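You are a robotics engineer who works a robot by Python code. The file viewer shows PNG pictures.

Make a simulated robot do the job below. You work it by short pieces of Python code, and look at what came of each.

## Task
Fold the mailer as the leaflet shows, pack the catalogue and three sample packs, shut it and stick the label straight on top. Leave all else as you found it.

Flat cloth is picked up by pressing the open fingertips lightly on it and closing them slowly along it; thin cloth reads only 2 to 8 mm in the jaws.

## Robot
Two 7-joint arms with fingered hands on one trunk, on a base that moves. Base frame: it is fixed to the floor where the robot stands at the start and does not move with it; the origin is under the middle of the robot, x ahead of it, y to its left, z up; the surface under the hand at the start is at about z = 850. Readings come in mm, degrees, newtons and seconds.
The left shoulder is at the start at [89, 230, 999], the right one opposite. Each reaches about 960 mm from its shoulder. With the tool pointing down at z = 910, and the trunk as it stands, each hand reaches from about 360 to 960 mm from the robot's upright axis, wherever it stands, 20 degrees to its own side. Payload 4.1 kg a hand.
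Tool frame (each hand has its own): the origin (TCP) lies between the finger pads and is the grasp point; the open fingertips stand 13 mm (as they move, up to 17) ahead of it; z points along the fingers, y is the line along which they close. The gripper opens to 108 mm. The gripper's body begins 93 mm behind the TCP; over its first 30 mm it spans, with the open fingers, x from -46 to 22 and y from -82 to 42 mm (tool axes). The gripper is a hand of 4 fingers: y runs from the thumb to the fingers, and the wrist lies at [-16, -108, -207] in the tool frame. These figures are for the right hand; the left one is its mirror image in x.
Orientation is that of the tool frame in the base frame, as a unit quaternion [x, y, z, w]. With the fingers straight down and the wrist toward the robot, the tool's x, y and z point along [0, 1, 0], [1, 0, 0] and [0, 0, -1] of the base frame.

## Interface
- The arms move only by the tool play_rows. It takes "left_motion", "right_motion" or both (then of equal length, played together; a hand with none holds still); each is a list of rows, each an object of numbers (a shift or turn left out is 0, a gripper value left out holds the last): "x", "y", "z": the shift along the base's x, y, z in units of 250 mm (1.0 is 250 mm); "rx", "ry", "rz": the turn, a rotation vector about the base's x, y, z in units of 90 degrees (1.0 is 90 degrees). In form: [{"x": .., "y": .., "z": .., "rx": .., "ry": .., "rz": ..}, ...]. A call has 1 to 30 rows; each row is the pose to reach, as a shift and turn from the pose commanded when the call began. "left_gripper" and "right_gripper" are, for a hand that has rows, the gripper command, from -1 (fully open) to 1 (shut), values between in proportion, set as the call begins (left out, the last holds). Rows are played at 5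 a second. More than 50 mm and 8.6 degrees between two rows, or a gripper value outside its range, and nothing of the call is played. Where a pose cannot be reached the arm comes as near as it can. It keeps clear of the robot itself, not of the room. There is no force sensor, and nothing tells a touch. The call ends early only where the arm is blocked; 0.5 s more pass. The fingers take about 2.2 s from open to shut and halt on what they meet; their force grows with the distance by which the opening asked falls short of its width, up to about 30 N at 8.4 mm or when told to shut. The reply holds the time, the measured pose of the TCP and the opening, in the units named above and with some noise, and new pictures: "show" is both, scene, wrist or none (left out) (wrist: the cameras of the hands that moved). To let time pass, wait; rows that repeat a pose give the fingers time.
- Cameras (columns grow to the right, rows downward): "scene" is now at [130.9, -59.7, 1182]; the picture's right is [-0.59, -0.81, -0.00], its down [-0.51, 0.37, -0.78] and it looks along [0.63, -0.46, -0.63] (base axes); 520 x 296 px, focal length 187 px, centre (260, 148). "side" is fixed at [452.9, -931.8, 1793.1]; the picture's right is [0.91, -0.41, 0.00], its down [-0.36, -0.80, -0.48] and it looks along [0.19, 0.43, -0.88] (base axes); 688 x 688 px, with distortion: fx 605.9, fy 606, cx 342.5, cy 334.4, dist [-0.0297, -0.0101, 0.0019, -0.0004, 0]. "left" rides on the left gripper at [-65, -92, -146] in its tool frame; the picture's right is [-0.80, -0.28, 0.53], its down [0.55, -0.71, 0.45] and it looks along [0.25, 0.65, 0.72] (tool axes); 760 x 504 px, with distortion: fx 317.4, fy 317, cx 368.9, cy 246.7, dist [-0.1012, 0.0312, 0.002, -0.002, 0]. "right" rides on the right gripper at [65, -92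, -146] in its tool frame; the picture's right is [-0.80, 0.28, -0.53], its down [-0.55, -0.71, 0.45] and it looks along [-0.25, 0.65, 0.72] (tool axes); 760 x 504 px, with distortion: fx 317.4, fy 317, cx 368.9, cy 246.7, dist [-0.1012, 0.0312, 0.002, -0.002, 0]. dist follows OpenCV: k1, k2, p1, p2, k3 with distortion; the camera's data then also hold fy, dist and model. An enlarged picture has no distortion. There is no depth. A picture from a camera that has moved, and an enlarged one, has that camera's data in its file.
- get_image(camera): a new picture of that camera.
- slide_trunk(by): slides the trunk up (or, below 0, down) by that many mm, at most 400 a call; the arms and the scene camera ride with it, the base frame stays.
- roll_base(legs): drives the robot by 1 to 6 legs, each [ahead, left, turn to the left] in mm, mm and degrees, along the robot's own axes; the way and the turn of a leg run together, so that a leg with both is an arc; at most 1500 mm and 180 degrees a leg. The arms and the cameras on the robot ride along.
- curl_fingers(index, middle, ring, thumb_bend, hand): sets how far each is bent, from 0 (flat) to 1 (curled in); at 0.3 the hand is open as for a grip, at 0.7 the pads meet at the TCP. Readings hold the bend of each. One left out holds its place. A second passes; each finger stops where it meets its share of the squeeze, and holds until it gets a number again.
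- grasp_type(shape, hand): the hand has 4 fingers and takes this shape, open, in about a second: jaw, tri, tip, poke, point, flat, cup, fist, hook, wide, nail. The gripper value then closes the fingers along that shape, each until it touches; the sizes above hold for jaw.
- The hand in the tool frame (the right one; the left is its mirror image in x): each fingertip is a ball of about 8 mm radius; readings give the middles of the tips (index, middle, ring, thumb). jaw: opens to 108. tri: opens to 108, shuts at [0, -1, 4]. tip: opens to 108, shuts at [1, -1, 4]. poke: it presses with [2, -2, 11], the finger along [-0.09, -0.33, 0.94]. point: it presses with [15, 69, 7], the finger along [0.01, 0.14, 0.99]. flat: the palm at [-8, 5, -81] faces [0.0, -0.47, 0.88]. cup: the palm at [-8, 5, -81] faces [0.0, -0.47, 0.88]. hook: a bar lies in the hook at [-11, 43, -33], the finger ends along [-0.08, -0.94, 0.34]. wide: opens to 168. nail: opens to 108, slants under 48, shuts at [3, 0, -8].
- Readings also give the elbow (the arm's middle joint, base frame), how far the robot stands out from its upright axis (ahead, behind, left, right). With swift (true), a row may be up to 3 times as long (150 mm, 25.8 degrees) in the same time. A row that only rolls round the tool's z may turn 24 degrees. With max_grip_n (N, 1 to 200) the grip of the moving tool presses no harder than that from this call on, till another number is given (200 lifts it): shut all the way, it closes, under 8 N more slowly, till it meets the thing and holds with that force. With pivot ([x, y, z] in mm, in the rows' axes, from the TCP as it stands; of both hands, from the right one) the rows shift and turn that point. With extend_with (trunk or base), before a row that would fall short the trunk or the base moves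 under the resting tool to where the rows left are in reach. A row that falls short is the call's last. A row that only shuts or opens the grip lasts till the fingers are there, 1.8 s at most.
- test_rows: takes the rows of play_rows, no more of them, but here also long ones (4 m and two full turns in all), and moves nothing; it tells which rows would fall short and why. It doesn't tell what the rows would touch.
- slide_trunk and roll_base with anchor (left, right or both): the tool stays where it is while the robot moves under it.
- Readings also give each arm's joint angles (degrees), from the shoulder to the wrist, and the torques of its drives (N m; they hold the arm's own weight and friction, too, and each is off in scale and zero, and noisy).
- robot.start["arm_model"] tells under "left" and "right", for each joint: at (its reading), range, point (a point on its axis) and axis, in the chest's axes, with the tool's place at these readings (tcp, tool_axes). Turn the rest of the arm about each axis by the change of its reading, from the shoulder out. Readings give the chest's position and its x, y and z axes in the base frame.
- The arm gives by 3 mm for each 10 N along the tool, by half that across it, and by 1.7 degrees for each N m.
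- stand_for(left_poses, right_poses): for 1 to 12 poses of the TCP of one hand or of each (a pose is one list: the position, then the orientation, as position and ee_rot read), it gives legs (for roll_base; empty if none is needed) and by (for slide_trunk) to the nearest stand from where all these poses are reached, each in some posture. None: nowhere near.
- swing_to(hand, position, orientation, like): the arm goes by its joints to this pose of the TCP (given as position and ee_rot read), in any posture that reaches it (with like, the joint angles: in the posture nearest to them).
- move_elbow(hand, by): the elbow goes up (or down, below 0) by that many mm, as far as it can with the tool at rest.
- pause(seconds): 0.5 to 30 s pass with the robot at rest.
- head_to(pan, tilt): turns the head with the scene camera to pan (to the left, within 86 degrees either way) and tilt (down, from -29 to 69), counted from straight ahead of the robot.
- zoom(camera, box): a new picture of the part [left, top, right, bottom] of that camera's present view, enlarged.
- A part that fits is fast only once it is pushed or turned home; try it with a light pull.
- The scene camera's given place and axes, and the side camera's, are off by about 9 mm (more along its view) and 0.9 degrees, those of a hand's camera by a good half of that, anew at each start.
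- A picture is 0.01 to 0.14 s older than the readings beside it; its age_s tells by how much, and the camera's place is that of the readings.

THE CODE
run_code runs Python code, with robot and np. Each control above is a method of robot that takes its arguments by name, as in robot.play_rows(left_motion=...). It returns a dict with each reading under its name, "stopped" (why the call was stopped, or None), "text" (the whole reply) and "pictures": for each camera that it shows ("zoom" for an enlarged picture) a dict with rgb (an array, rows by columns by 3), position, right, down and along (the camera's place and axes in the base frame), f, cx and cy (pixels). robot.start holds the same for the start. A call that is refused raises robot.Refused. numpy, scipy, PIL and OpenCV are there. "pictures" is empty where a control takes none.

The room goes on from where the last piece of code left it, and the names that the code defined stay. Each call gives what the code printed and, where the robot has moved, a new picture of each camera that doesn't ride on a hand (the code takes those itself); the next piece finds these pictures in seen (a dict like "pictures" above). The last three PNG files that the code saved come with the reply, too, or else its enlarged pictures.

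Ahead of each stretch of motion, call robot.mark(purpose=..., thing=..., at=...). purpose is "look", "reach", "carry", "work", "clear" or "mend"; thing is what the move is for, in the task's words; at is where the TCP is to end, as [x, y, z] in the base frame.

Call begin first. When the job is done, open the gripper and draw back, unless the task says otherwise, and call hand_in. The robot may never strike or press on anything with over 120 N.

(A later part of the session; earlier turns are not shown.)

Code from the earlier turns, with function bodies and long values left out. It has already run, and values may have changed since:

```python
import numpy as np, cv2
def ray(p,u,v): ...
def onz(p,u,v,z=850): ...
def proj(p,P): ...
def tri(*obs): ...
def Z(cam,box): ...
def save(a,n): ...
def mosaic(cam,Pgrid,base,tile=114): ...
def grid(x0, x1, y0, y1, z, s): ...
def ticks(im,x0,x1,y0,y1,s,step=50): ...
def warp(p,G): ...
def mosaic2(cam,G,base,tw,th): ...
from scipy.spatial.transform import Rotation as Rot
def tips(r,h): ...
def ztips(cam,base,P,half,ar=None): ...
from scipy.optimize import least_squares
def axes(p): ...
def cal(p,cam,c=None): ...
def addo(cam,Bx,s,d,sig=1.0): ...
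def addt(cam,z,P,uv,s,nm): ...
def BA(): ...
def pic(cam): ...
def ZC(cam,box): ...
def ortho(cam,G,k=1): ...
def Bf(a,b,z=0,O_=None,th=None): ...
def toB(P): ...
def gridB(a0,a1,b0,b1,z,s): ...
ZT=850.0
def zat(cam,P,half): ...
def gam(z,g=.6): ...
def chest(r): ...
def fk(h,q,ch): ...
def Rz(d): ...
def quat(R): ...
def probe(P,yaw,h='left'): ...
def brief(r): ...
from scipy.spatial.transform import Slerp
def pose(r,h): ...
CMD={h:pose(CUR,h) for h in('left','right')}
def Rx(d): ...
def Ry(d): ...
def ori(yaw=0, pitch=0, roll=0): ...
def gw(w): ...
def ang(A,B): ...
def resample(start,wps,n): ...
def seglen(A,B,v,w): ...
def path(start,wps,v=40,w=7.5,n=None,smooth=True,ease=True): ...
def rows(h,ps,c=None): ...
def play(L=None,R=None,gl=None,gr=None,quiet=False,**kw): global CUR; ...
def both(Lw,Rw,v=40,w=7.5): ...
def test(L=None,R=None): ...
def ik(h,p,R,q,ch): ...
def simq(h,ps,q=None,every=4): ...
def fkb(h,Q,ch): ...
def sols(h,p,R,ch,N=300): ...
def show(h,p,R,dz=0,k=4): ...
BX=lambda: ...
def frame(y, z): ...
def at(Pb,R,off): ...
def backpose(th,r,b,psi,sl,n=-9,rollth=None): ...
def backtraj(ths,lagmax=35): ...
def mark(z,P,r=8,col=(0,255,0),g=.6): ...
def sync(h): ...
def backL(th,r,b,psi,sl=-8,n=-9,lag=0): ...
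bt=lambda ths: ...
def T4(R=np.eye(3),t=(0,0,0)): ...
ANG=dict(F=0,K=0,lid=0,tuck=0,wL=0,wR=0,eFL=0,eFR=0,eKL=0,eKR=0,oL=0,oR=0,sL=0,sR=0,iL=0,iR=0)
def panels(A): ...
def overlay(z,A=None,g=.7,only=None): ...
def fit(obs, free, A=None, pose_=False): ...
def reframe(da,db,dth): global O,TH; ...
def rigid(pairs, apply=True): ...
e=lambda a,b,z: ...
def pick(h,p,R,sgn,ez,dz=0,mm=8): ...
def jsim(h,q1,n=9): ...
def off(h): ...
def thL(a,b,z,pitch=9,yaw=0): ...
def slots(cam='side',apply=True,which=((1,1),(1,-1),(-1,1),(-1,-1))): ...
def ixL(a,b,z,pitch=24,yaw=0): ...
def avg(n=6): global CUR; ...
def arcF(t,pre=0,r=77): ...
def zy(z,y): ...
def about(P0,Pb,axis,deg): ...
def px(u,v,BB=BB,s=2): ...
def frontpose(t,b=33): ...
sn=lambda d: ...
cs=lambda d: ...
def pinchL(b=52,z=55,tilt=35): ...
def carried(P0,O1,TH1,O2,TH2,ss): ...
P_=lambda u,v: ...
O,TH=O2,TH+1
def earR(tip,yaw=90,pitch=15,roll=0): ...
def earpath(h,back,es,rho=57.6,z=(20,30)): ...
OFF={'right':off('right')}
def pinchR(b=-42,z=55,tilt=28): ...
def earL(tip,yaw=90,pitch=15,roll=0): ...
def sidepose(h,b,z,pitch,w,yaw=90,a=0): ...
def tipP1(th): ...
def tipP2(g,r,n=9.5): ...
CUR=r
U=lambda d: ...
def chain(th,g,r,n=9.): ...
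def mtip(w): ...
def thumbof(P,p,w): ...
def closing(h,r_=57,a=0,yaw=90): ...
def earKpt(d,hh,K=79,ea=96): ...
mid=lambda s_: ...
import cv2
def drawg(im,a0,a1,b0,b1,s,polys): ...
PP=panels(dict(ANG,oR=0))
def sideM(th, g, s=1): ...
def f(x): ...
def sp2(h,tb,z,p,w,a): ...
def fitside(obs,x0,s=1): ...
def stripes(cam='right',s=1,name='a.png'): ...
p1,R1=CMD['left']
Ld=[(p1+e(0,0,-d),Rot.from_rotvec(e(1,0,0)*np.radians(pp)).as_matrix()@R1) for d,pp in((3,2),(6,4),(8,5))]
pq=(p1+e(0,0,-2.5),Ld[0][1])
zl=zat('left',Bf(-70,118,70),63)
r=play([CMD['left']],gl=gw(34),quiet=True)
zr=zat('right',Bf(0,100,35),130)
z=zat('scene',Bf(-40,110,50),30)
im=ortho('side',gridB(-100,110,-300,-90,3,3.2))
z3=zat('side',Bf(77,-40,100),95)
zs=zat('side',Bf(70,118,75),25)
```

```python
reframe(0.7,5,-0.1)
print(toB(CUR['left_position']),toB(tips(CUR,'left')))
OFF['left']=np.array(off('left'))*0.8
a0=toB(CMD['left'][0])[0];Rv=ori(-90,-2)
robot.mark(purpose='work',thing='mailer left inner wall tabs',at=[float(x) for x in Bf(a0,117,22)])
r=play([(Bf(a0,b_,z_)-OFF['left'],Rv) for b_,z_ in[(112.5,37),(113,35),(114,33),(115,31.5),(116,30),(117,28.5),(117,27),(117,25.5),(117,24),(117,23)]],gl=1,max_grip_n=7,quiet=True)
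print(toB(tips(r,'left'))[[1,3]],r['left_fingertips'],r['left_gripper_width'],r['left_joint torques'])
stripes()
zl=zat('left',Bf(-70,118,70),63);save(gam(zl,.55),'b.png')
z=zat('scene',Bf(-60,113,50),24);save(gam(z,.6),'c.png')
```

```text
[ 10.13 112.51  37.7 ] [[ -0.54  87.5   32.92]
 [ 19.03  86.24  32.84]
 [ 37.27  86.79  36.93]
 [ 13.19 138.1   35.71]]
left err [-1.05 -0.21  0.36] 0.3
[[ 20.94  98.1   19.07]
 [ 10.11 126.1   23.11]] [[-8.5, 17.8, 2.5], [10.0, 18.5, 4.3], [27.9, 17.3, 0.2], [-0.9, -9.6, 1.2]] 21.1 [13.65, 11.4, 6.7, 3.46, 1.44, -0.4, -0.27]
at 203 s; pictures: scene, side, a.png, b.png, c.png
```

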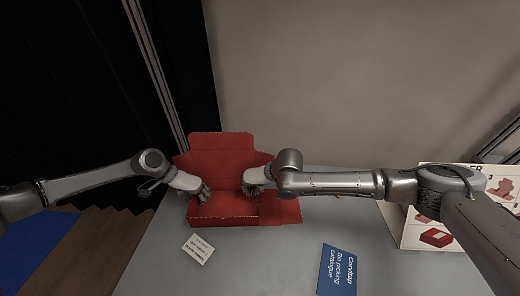

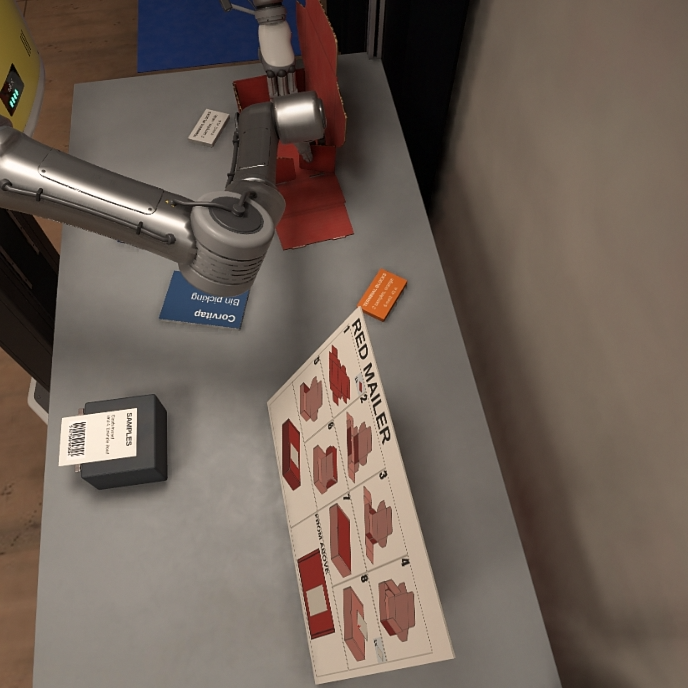

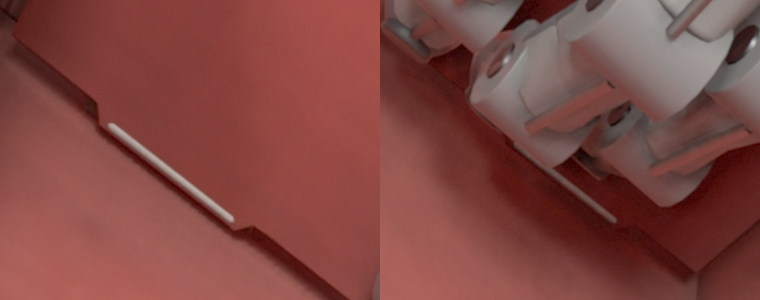

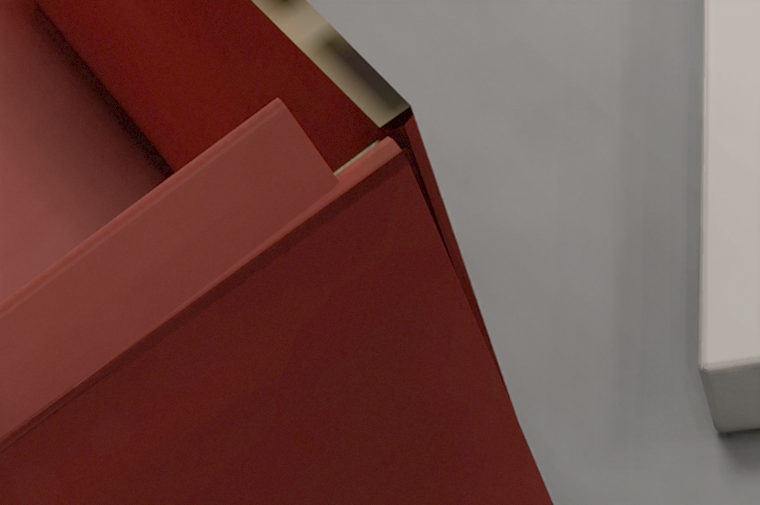

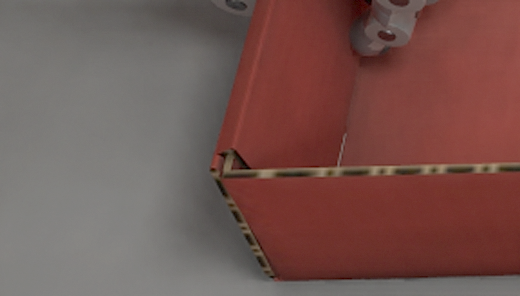

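```python
zl=zat('left',Bf(-70,118,75),63)
im=gam(zl,.55);c=proj(zl,Bf(-75,119,80));print(c)
u0,v0=int(c[0])-130,int(c[1])-100
crop=cv2.resize(im[v0:v0+200,u0:u0+260],None,fx=3,fy=3,interpolation=cv2.INTER_CUBIC);save(crop,'a.png');print(u0,v0)
zs=zat('side',Bf(-72,118,75),14);save(gam(zs,.55),'b.png')
z=zat('scene',Bf(-74,117,76),8);save(gam(z,.55),'c.png')
print(toB(zl['position']),toB(zs['position']),toB(z['position']))
```

```text
[425.63 176.15]
295 76
[-51.69 209.14 171.04] [-158.17 -975.06  948.37] [-377.07 -108.26  664.46]
at 203 s; pictures: a.png, b.png, c.png
```

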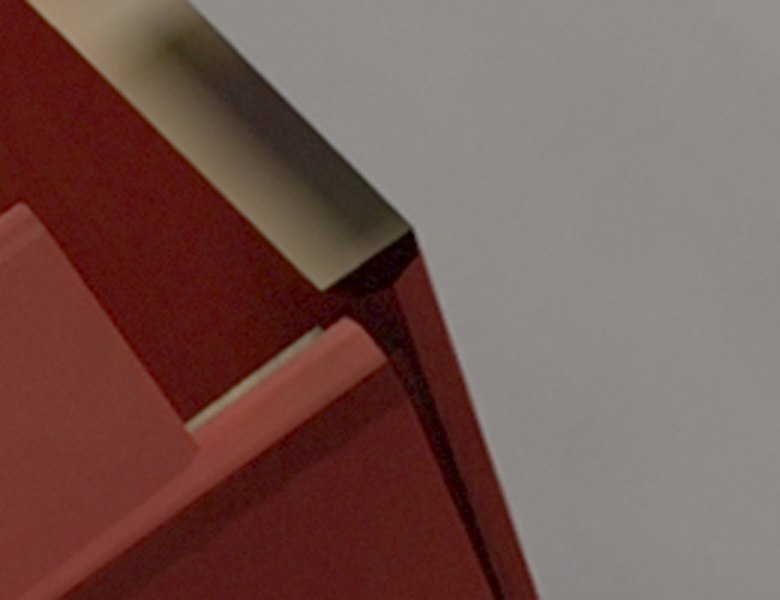

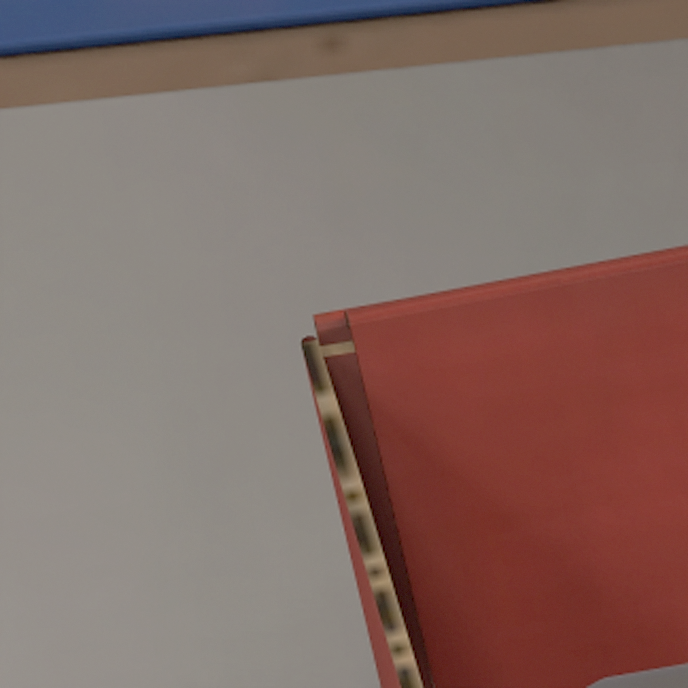

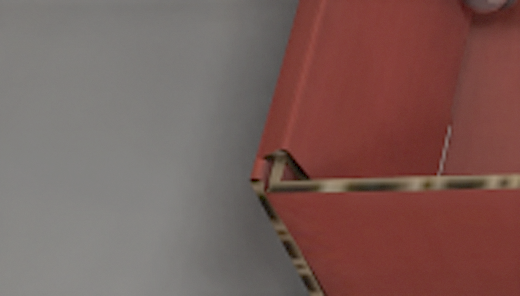

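```python
p1,R1=CMD['left']
r=play([(p1+e(0,0.3,-1),R1),(p1+e(0,0.5,-2),R1),(p1+e(0,0.5,-3),R1)],gl=1,max_grip_n=16,quiet=True)
print(toB(tips(r,'left'))[[1,3]],r['left_fingertips'],r['left_gripper_width'],r['left_joint torques'])
stripes()
zs=zat('side',Bf(-72,118,75),20);save(gam(zs,.55),'b.png')
z=zat('scene',Bf(-60,113,50),24);save(gam(z,.6),'c.png')
```

```text
left err [-0.74 -0.06  2.06] 0.4
[[ 21.44 102.1   18.68]
 [  8.93 123.16  21.9 ]] [[-8.1, 14.9, 2.6], [10.2, 15.1, 3.5], [27.6, 14.9, 0.0], [-2.4, -6.0, 1.0]] 15.7 [13.32, 10.53, 5.76, 3.31, 1.32, -0.71, -0.31]
at 204 s; pictures: scene, side, a.png, b.png, c.png
```

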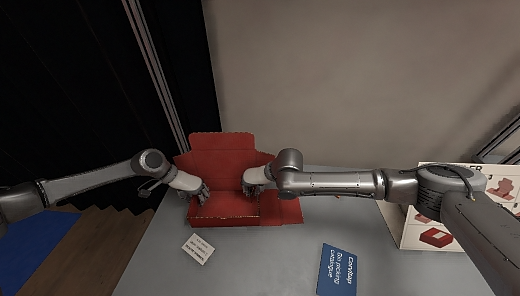

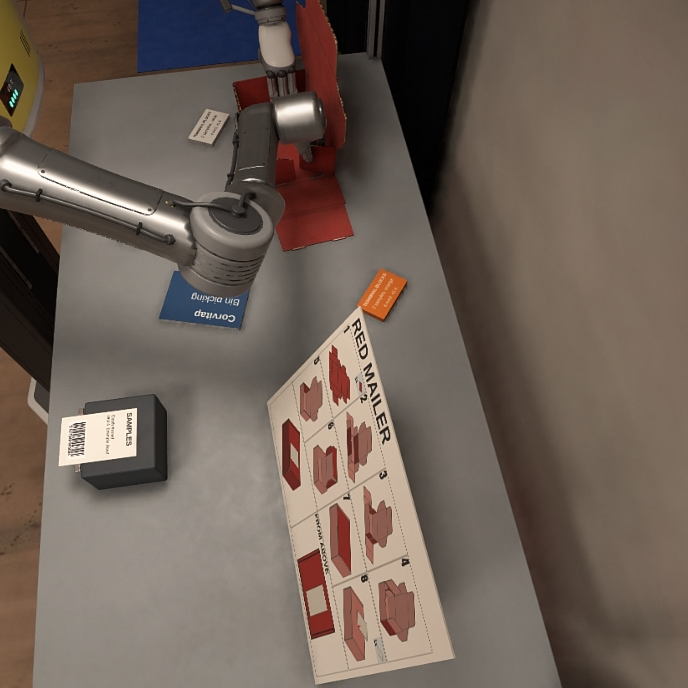

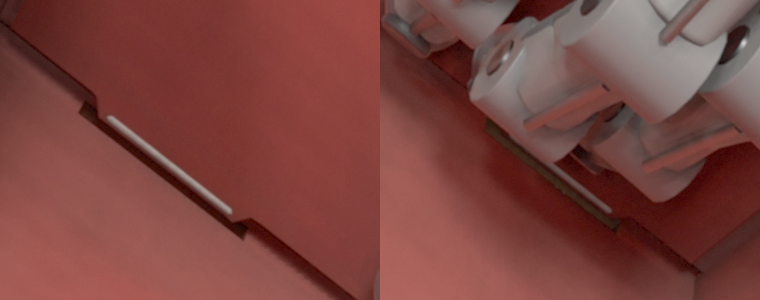

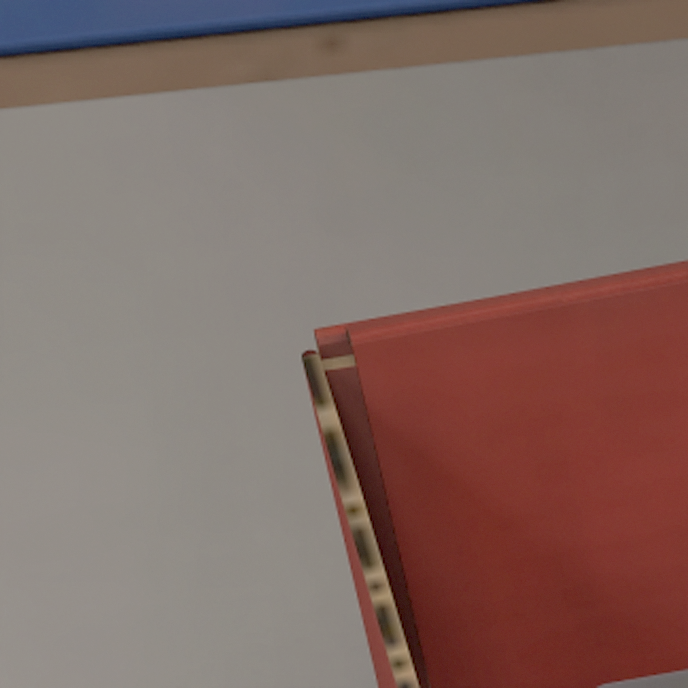

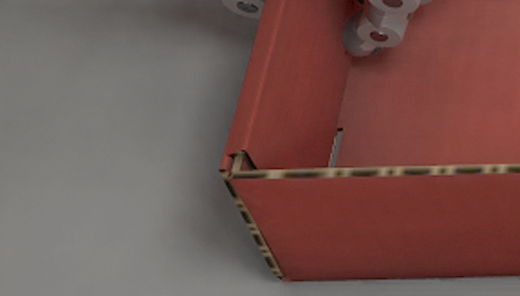

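```python
def slotfit(c,pts,a_,s=1):
    S=np.array([toB(onz(c,u,v,ZT+3)) for u,v in pts]);return S
slots(apply=False)
print(toB(tips(CUR,'right')),toB(CMD['right'][0]))
def presspose(h,a,b,z,pitch=25,roll=7):
    s=1 if h=='right' else -1
    R=Rot.from_rotvec(e(0,-1,0)*np.radians(roll)).as_matrix()@ori(90*s,pitch)
    return at((a,s*b,z),R,(-9.7*s,8,3.5))
pp=presspose('right',-46,115.5,99)
print((BX().T@pp[1]).T)
pc,Rc=CMD['right'];c=toB(pc)
sl=Slerp([0,1],Rot.from_matrix([Rc,pp[1]]));mid=lambda s_:sl(s_).as_matrix()
RA=path(CMD['right'],[(Bf(c[0]-1,c[1]-7,c[2]+10),Rc),(Bf(c[0]-8,c[1]-9,100),mid(.05)),(Bf(-12,-60,122),mid(.35))],v=30)
up=(pp[0]+e(0,-6,14),pp[1])
RB=path(RA[-1],[(Bf(-48,30,126),mid(.8)),up,pp],v=40)
test(None,RA+RB);q=simq('right',RA+RB,every=3)
ft=np.array([[9,8,4],[-10,8,4],[-28,8,0],[1,-9,3],[-51,32,-84],[65,-92,-146]])
for p,R in (RA+RB)[::2]+[pp]: print(np.round(toB(p+ft@R.T)).astype(int).tolist())
```

```text
1 slots [[40.2, -118.4]]
[[  22.95  -90.49   44.69]
 [  41.6   -97.97   46.53]
 [  56.38 -104.     56.67]
 [  28.83 -107.77   45.37]] [ 31.65 -98.73  50.31]
[[-0.99 -0.   -0.12]
 [-0.05  0.91  0.42]
 [ 0.11  0.42 -0.9 ]]
every row is in reach
right fingertips at the last pose, as now bent (base frame): [[698.0, 132.0, 944.0], [717.0, 127.0, 946.0], [732.0, 119.0, 953.0], [705.0, 116.0, 940.0]]
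right 2 [ 69  34 -85 109  64 -34   0] e 0 elbB [-171. -525.  378.] wrB [ -13. -230.  304.]
right 5 [ 66  30 -83 112  58 -32   3] e 0 elbB [-171. -505.  348.] wrB [ -46. -189.  301.]
right 8 [ 63  19 -83 106  55 -26   0] e 0 elbB [-162. -441.  309.] wrB [ -58. -116.  274.]
right 10 [ 62  13 -85  99  56 -21  -4] e 0 elbB [-162. -401.  291.] wrB [-57. -79. 240.]
[[23, -96, 64], [41, -100, 66], [58, -104, 72], [27, -115, 65], [74, -88, 160], [-71, -188, 199]]
[[10, -93, 105], [29, -97, 108], [46, -100, 114], [15, -111, 105], [61, -88, 202], [-81, -194, 236]]
[[-19, -50, 119], [-1, -53, 121], [16, -56, 127], [-14, -68, 117], [30, -50, 216], [-106, -166, 240]]
[[-46, 2, 123], [-27, 1, 125], [-10, -2, 131], [-39, -15, 120], [3, -4, 221], [-126, -131, 231]]
[[-61, 72, 122], [-42, 71, 124], [-24, 69, 130], [-52, 55, 117], [-12, 59, 219], [-132, -76, 215]]
[[-65, 116, 96], [-46, 116, 99], [-28, 114, 104], [-56, 100, 91], [-16, 100, 193], [-132, -38, 182]]
[[-65, 116, 96], [-46, 116, 99], [-28, 114, 104], [-56, 100, 91], [-16, 100, 193], [-132, -38, 182]]
at 204 s; pictures: scene, side, 1022_zoom.png, 1024_zoom.png, 1026_zoom.png
```

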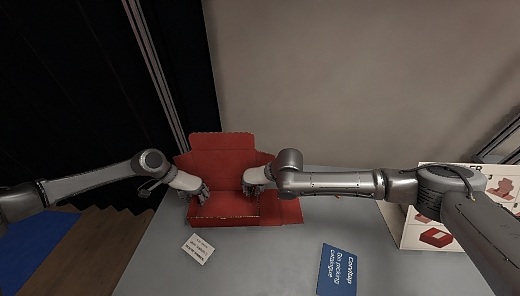

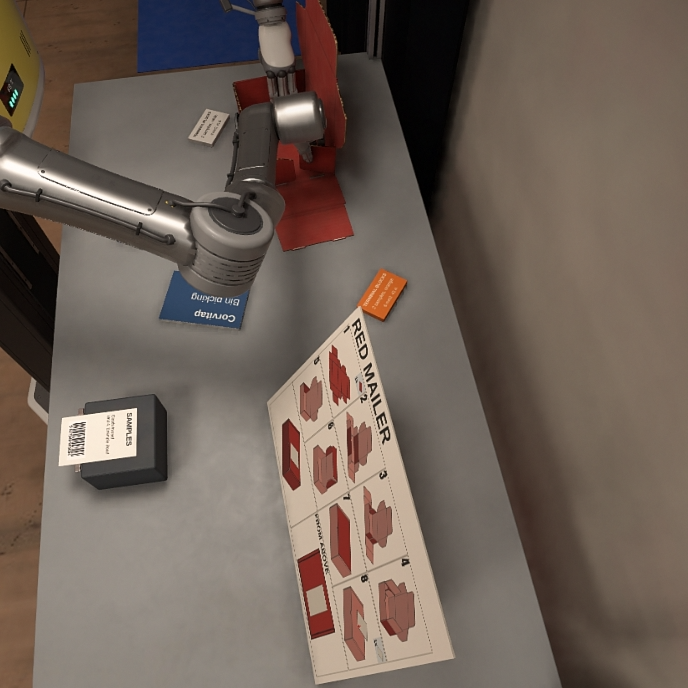

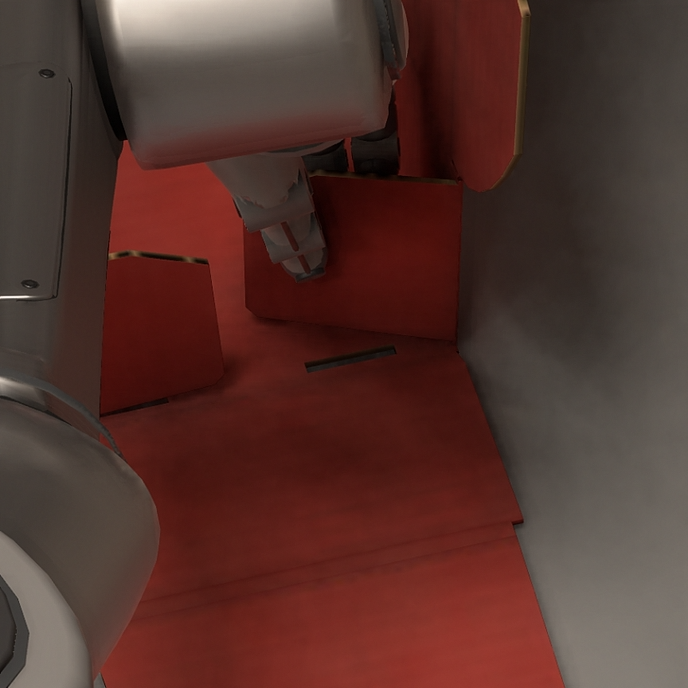

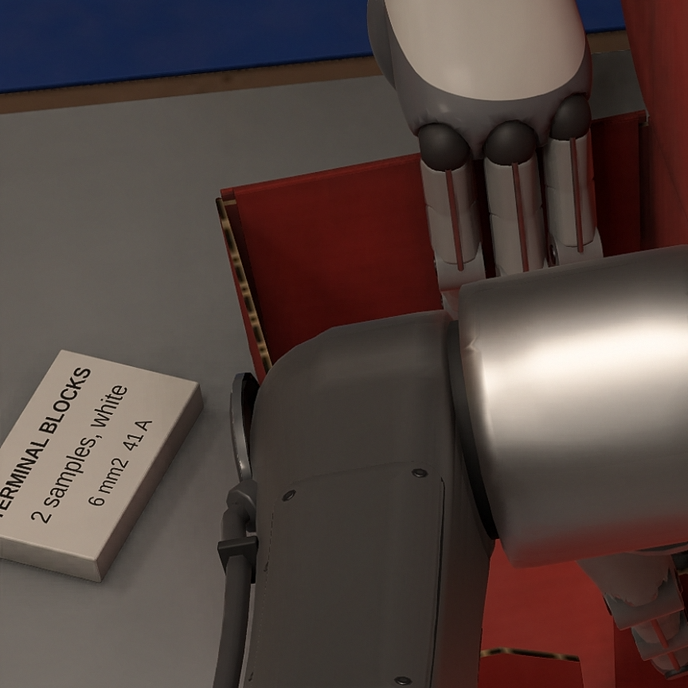

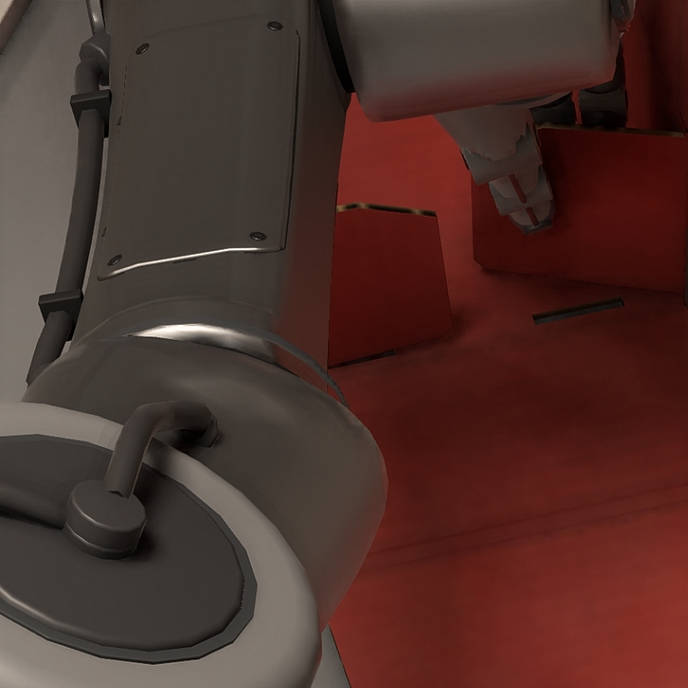

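```python
reframe(0,-4,0)
pc,Rc=CMD['right'];c=toB(pc)
pp=presspose('right',-46,115.5,99,roll=2)
sl=Slerp([0,1],Rot.from_matrix([Rc,pp[1]]))
robot.mark(purpose='reach',thing='mailer left wall fold',at=[float(x) for x in pp[0]])
RA=[(Bf(c[0],c[1]-3,c[2]+0.5),Rc)]
RA+=path(RA[0],[(Bf(c[0]-1,c[1]-9,c[2]+10),Rc),(Bf(c[0]-8,c[1]-11,100),mid(.05)),(Bf(-12,-60,122),mid(.35))],v=26)
r=play([CMD['left']]*len(RA),RA,gl=1,gr=gw(26),max_grip_n=28,quiet=True)
print(r['left_gripper_width'])
slots()
pp=presspose('right',-46,115.5,99,roll=2);up=(pp[0]+e(0,-6,12),pp[1])
RB=path(CMD['right'],[(Bf(-48,30,126),mid(.8)),up,pp],v=36)
r=play(None,RB,gr=1,max_grip_n=30)
T=tips(r,'right');print(toB(T),r['right_joint torques'])
z=zat('scene',Bf(-50,113,80),24);save(mark(z,T,7.5),'a.png')
zl=zat('left',Bf(-55,118,85),110);save(mark(zl,T,7.5),'b.png')
zr=zat('right',Bf(-20,113,45),150);save(gam(zr,.6),'c.png')
```

```text
left err [-0.21 -2.41  1.76] 0.7
right err [-1.19  2.83 -1.1 ] 0.3
13.0
0 slots []
t 207.5 stopped None
left [774.9, 122.6, 872.2] B [ 11.85 118.67  22.2 ] w 13.5 jaw q [24.4, 67.7, -48.1, 91.4, -74.9, 51.5, 108.4] elb [595.6, 464.4, 1179.9]
right [707.3, 120.1, 948.1] B [-54.78 107.01  98.1 ] w 0.0 jaw q [64.4, 12.9, -85.5, 98.1, 66.3, -20.3, -6.5] elb [538.3, -366.7, 1155.4]
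right joints allow a turn about the tool's z of: [60.0, 0.0]
right err [ 0.9   0.23 -0.35] 0.3
[[-64.05 114.78  97.79]
 [-44.1  110.75  96.02]
 [-26.16 110.84 101.43]
 [-56.92 104.9   95.94]] [20.32, 1.8, 6.68, 4.71, -0.97, 0.84, 0.6]
at 208 s; pictures: scene, side, a.png, b.png, c.png
```

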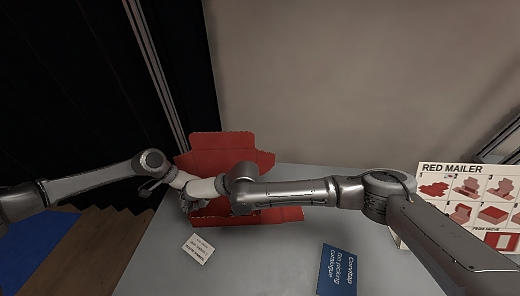

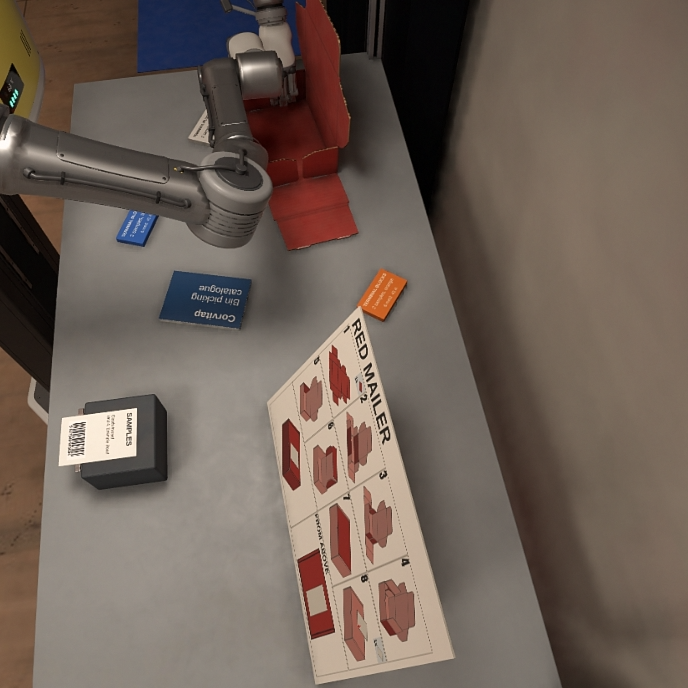

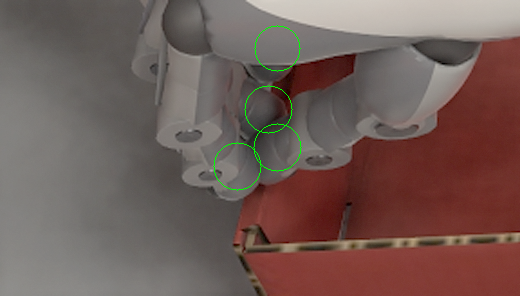

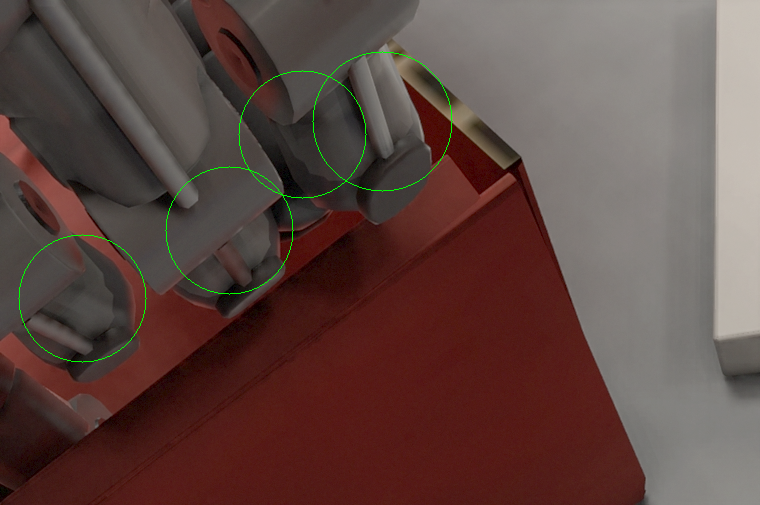

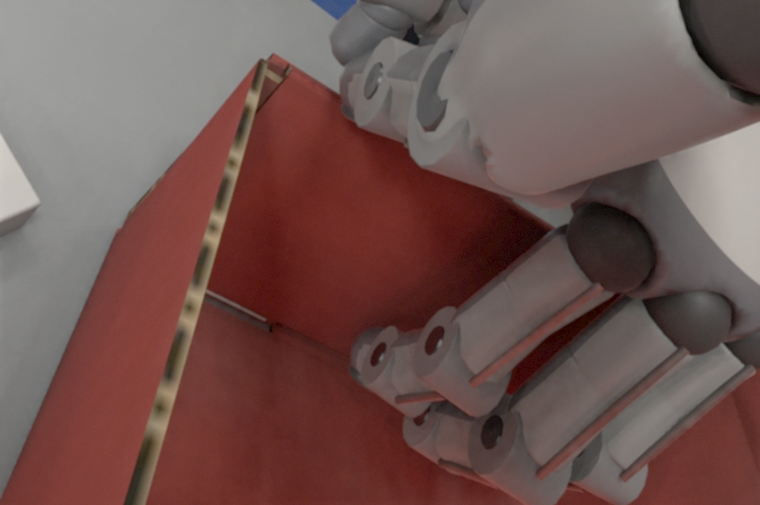

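```python
def boxfit(obs,apply=True):
    # obs: (pic,(a,b,z),u,v)
    def f(x): 
        out=[]
        for c,P,u,v in obs:
            X=Bf(*P,O_=Bf(x[0],x[1]),th=TH+x[2]);out+=list((proj(c,X)-[u,v])*((X-c['position'])@c['along'])/c['f'])
        return np.array(out)
    s_=least_squares(f,[0,0,0]);print('fit',np.round(s_.x,2),np.round(s_.fun,1))
    if apply: reframe(*s_.x)
zs=zat('side',Bf(0,-160,10),75);save(overlay(zs,only=['oR','iR','floor']),'a.png')
zl=zat('left',Bf(-70,118,45),150);save(overlay(zl,only=['oL','F']),'b.png')
```

```text
at 208 s; pictures: a.png, b.png
```

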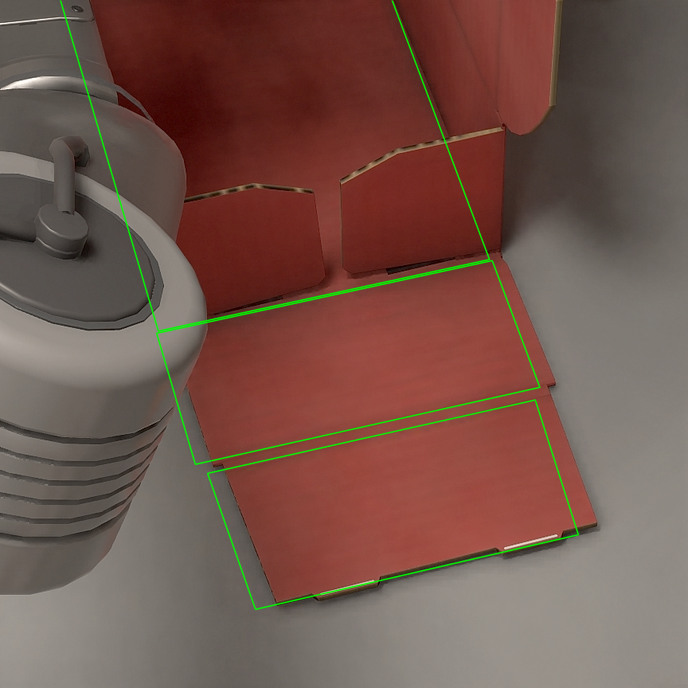

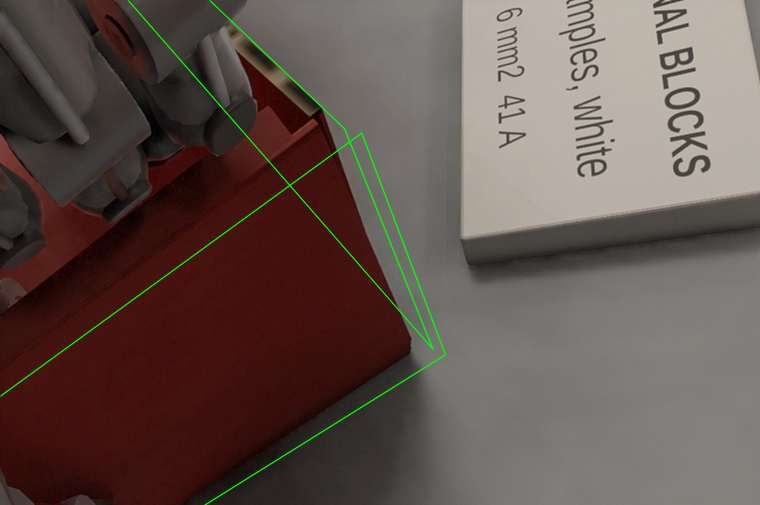

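```python
boxfit([(zs,(71,-280,3),596,522),(zs,(-71,-280,3),276,599),(zs,(78,-200.5,3),555,382),(zs,(-78,-200.5,3),213,463),(zs,(25,-116.6,3),388,275),(zs,(55.5,-116.6,3),455,261)])
T=tips(CUR,'right');print(toB(T),toB(tips(CUR,'left')))
save(overlay(zl,only=['oL','F']),'b.png')
zr=zat('right',Bf(-65,113,75),90);save(overlay(zr,only=['oL','F']),'c.png')
z=zat('scene',Bf(-60,113,70),24);save(overlay(z,only=['oL','F']),'a.png')
```

```text
fit [ 4.19 -0.14  0.9 ] [ 0.1  1.1 -0.4  1.8  0.5  0.3 -0.   0.4  0.5 -1.7 -0.6 -2.1]
[[-66.43 115.97  97.79]
 [-46.55 111.63  96.02]
 [-28.61 111.44 101.43]
 [-59.47 105.98  95.94]] [[  0.17 104.97  19.17]
 [ 18.45 103.84  18.94]
 [ 37.28 104.22  21.75]
 [  6.83 123.76  21.26]]
at 208 s; pictures: b.png, c.png, a.png
```

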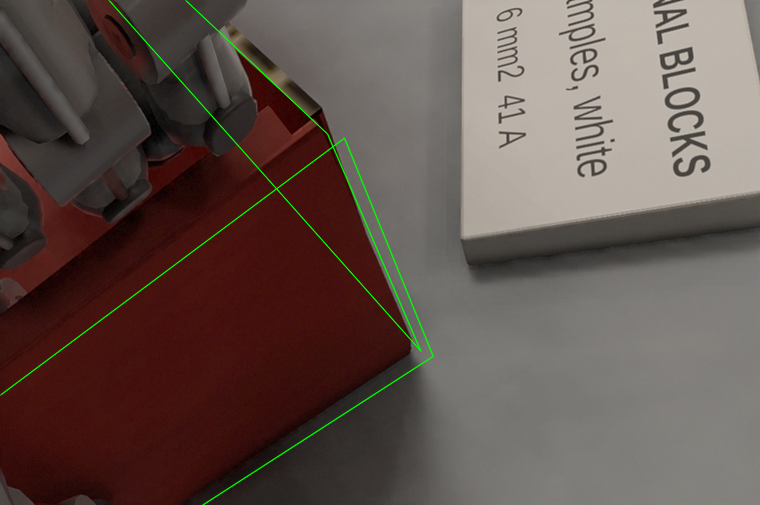

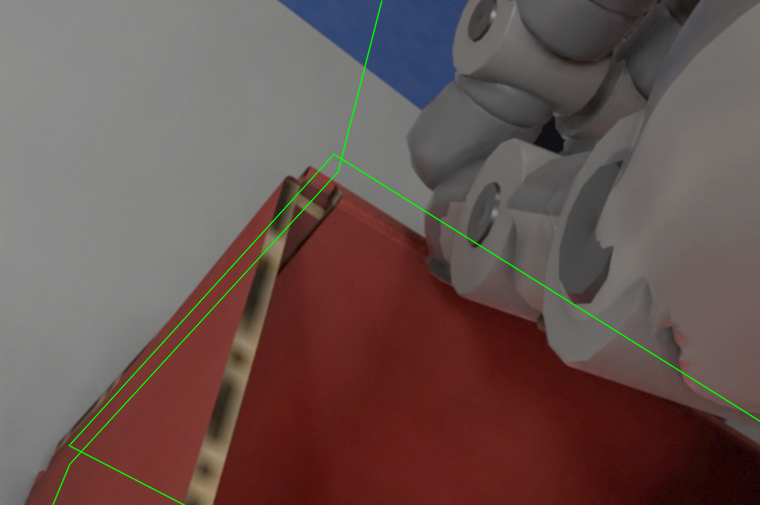

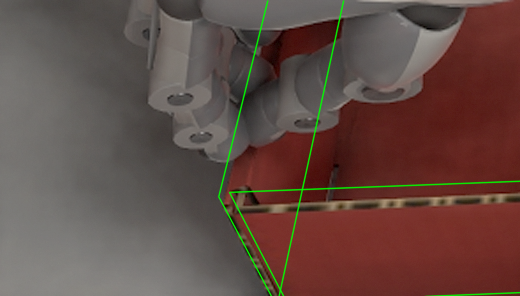

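```python
reframe(-1,-3,0.3)
p2,R2=CMD['right']
robot.mark(purpose='work',thing='mailer left wall fold',at=[float(x) for x in p2+e(0,-1,-14)])
r=play(None,[(p2+e(1,-1,-d),R2) for d in(4,9,14)],quiet=True)
print(toB(tips(r,'right')),r['right_joint torques'],r['left_gripper_width'],off('left'))
zr=zat('right',Bf(-30,113,15),90);save(gam(zr,.55),'a.png')
zl=zat('left',Bf(-60,118,80),80);save(gam(zl,.55),'b.png')
z=zat('scene',Bf(-60,113,50),24);save(gam(z,.55),'c.png')
```

```text
right err [0.79 0.51 4.45] 0.4
[[-66.59 120.53  88.54]
 [-45.06 105.98  86.89]
 [-27.05 111.04  90.63]
 [-58.89 115.3   91.04]] [18.19, 1.53, 1.85, 2.64, -0.73, -0.74, 0.31] 13.4 [-0.74 -2.16  1.66]
at 209 s; pictures: scene, side, a.png, b.png, c.png
```

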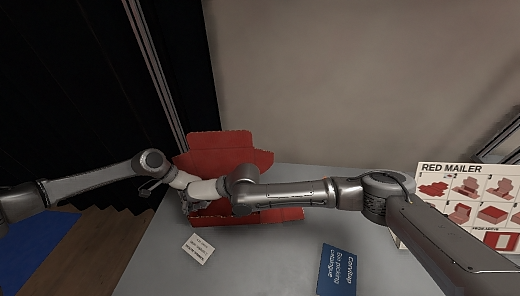

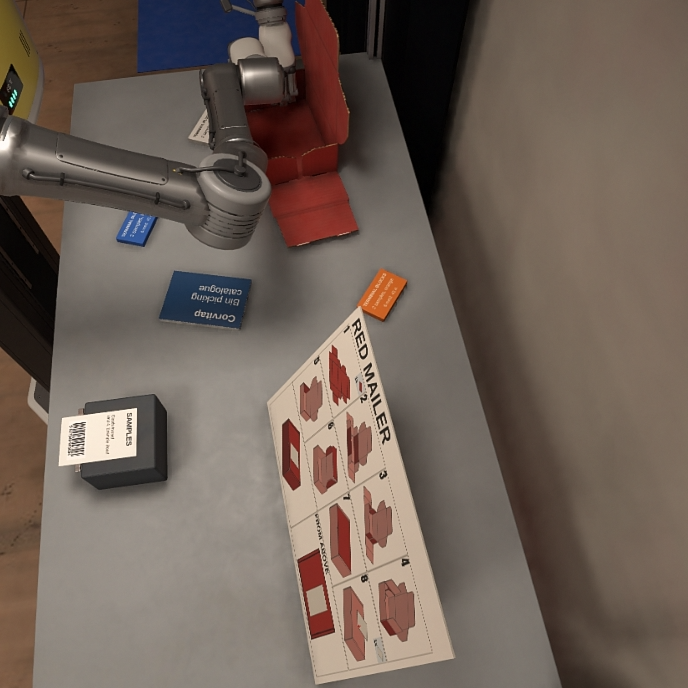

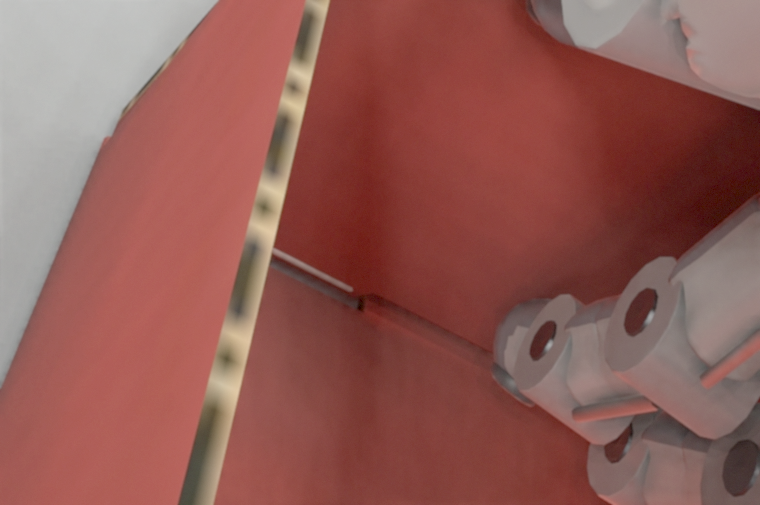

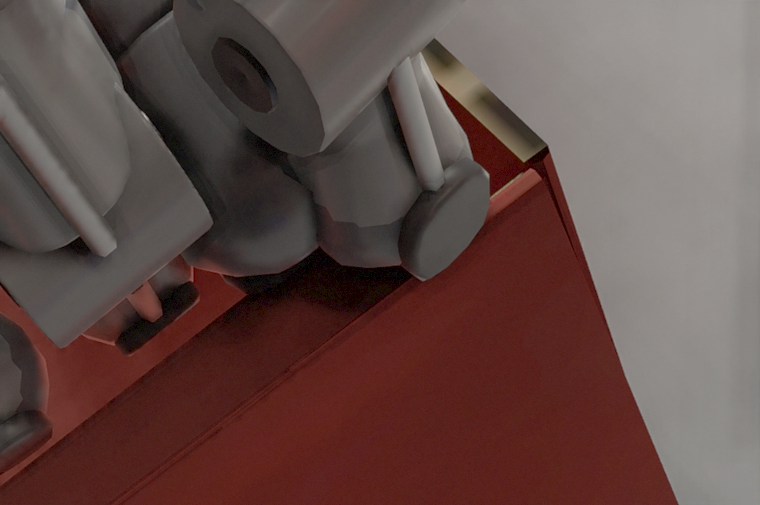

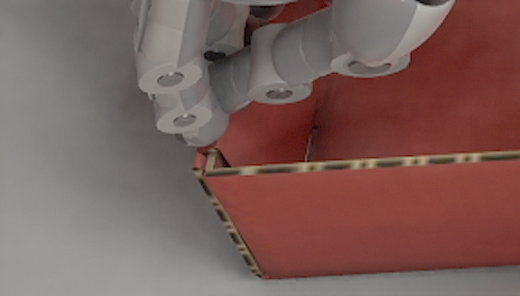

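```python
r=play([CMD['left']],gl=1,max_grip_n=10,quiet=True)
print(r['left_gripper_width'],r['left_fingertips'],off('right'),toB(tips(r,'right')))
zr=zat('right',Bf(-30,113,5),63);save(gam(zr,.55),'a.png')
zl=zat('left',Bf(-60,118,80),80);save(gam(zl,.55),'b.png')
z=zat('scene',Bf(-60,113,50),20);save(gam(z,.55),'c.png')
```

```text
left err [-0.64 -2.65  1.66] 0.5
14.2 [[-7.6, 14.3, 3.2], [10.4, 14.3, 2.4], [25.9, 14.8, -0.8], [-1.4, -6.1, 1.1]] [0.35 0.92 5.35] [[-65.21 122.84  90.22]
 [-45.77 109.24  88.11]
 [-26.69 110.68  90.47]
 [-57.57 114.81  92.48]]
at 209 s; pictures: scene, side, a.png, b.png, c.png
```

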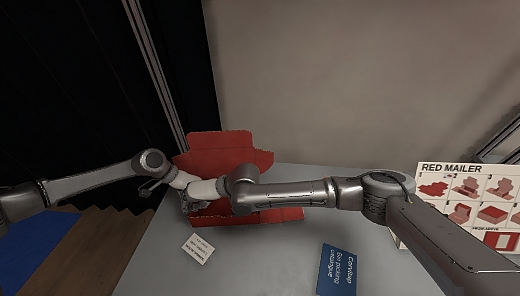

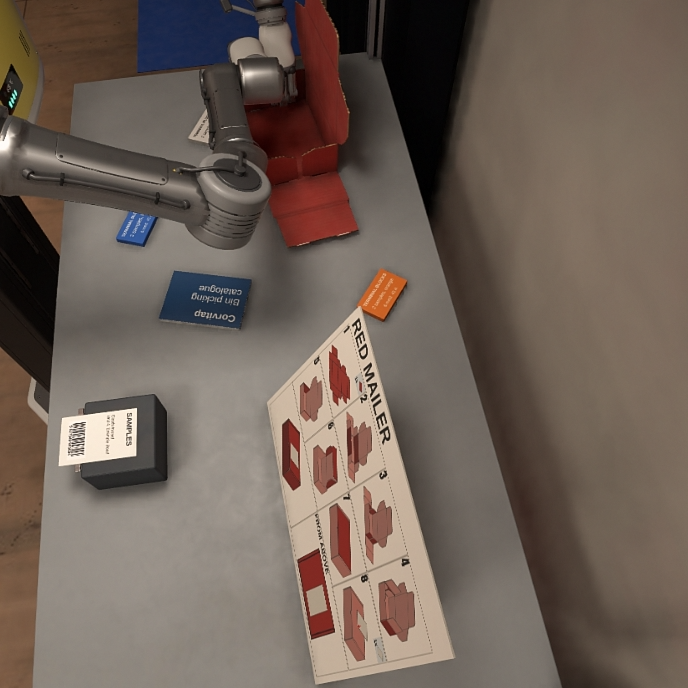

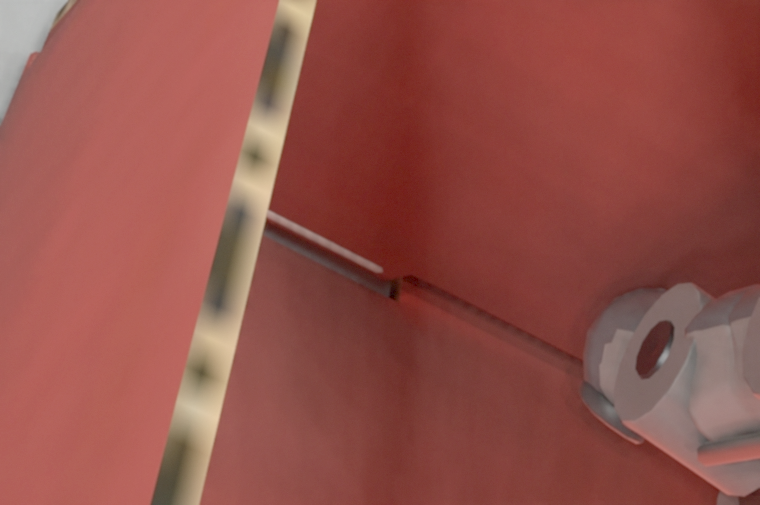

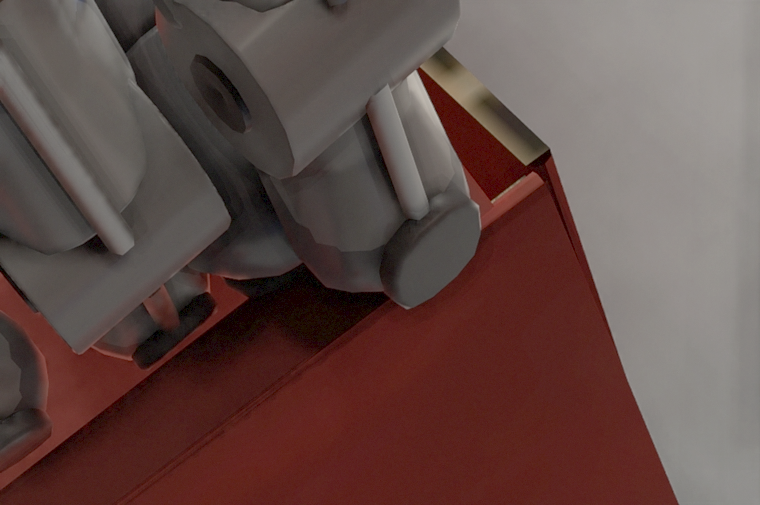

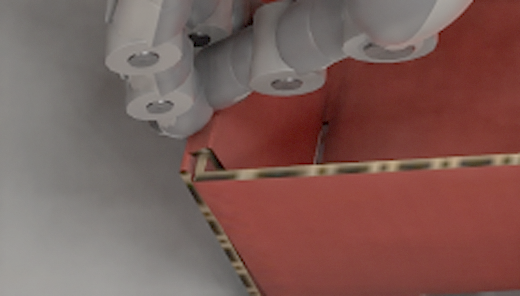

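```python
def presspose(h,a,b,z,pitch=4,roll=2,w=44):
    s=1 if h=='right' else -1
    R=Rot.from_rotvec(e(0,-1,0)*np.radians(roll)).as_matrix()@ori(90*s,pitch)
    return at((a,s*b,z),R,(-9.7*s,w/2+8,4))
pp=presspose('right',-47,115,98)
p2,R2=CMD['right']
RC=path(CMD['right'],[(p2+e(0,-3,19),R2),(pp[0]+e(0,0,6),pp[1]),pp],v=20,w=7)
print(len(RC));test(None,RC);q=simq('right',RC,every=3)
ft=np.array([[9,30,4],[-10,30,4],[-28,30,0],[1,-30,3],[-51,32,-84],[65,-92,-146]])
for p,R in RC: print(np.round(toB(p+ft@R.T)).astype(int).tolist())
z3=zat('side',Bf(77,-40,100),95); save(overlay(z3,dict(ANG,K=87,eKR=96),only=['K','lid','wR','wL','tuck','eKR']),'b.png')
```

```text
5
every row is in reach
right fingertips at the last pose, as now bent (base frame): [[694.0, 107.0, 945.0], [712.0, 91.0, 948.0], [731.0, 91.0, 950.0], [700.0, 99.0, 950.0]]
right 2 [ 70  13 -86 100  66 -31  -1] e 0 elbB [-150. -383.  343.] wrB [-48. -61. 282.]
right 4 [ 75  11 -88  98  68 -38   2] e 0 elbB [-138. -362.  368.] wrB [-48. -38. 299.]
[[-64, 137, 110], [-45, 137, 111], [-28, 135, 115], [-57, 82, 86], [-8, 100, 193], [-127, -36, 193]]
[[-65, 132, 111], [-46, 132, 111], [-28, 130, 116], [-57, 75, 91], [-8, 103, 196], [-127, -33, 207]]
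[[-65, 123, 108], [-46, 123, 109], [-28, 122, 113], [-57, 64, 95], [-8, 104, 196], [-127, -30, 223]]
[[-66, 116, 105], [-47, 116, 106], [-29, 116, 110], [-58, 56, 99], [-9, 107, 195], [-127, -23, 237]]
[[-66, 115, 97], [-47, 115, 98], [-29, 115, 103], [-58, 55, 94], [-9, 111, 187], [-127, -17, 236]]
at 209 s; pictures: scene, side, b.png
```

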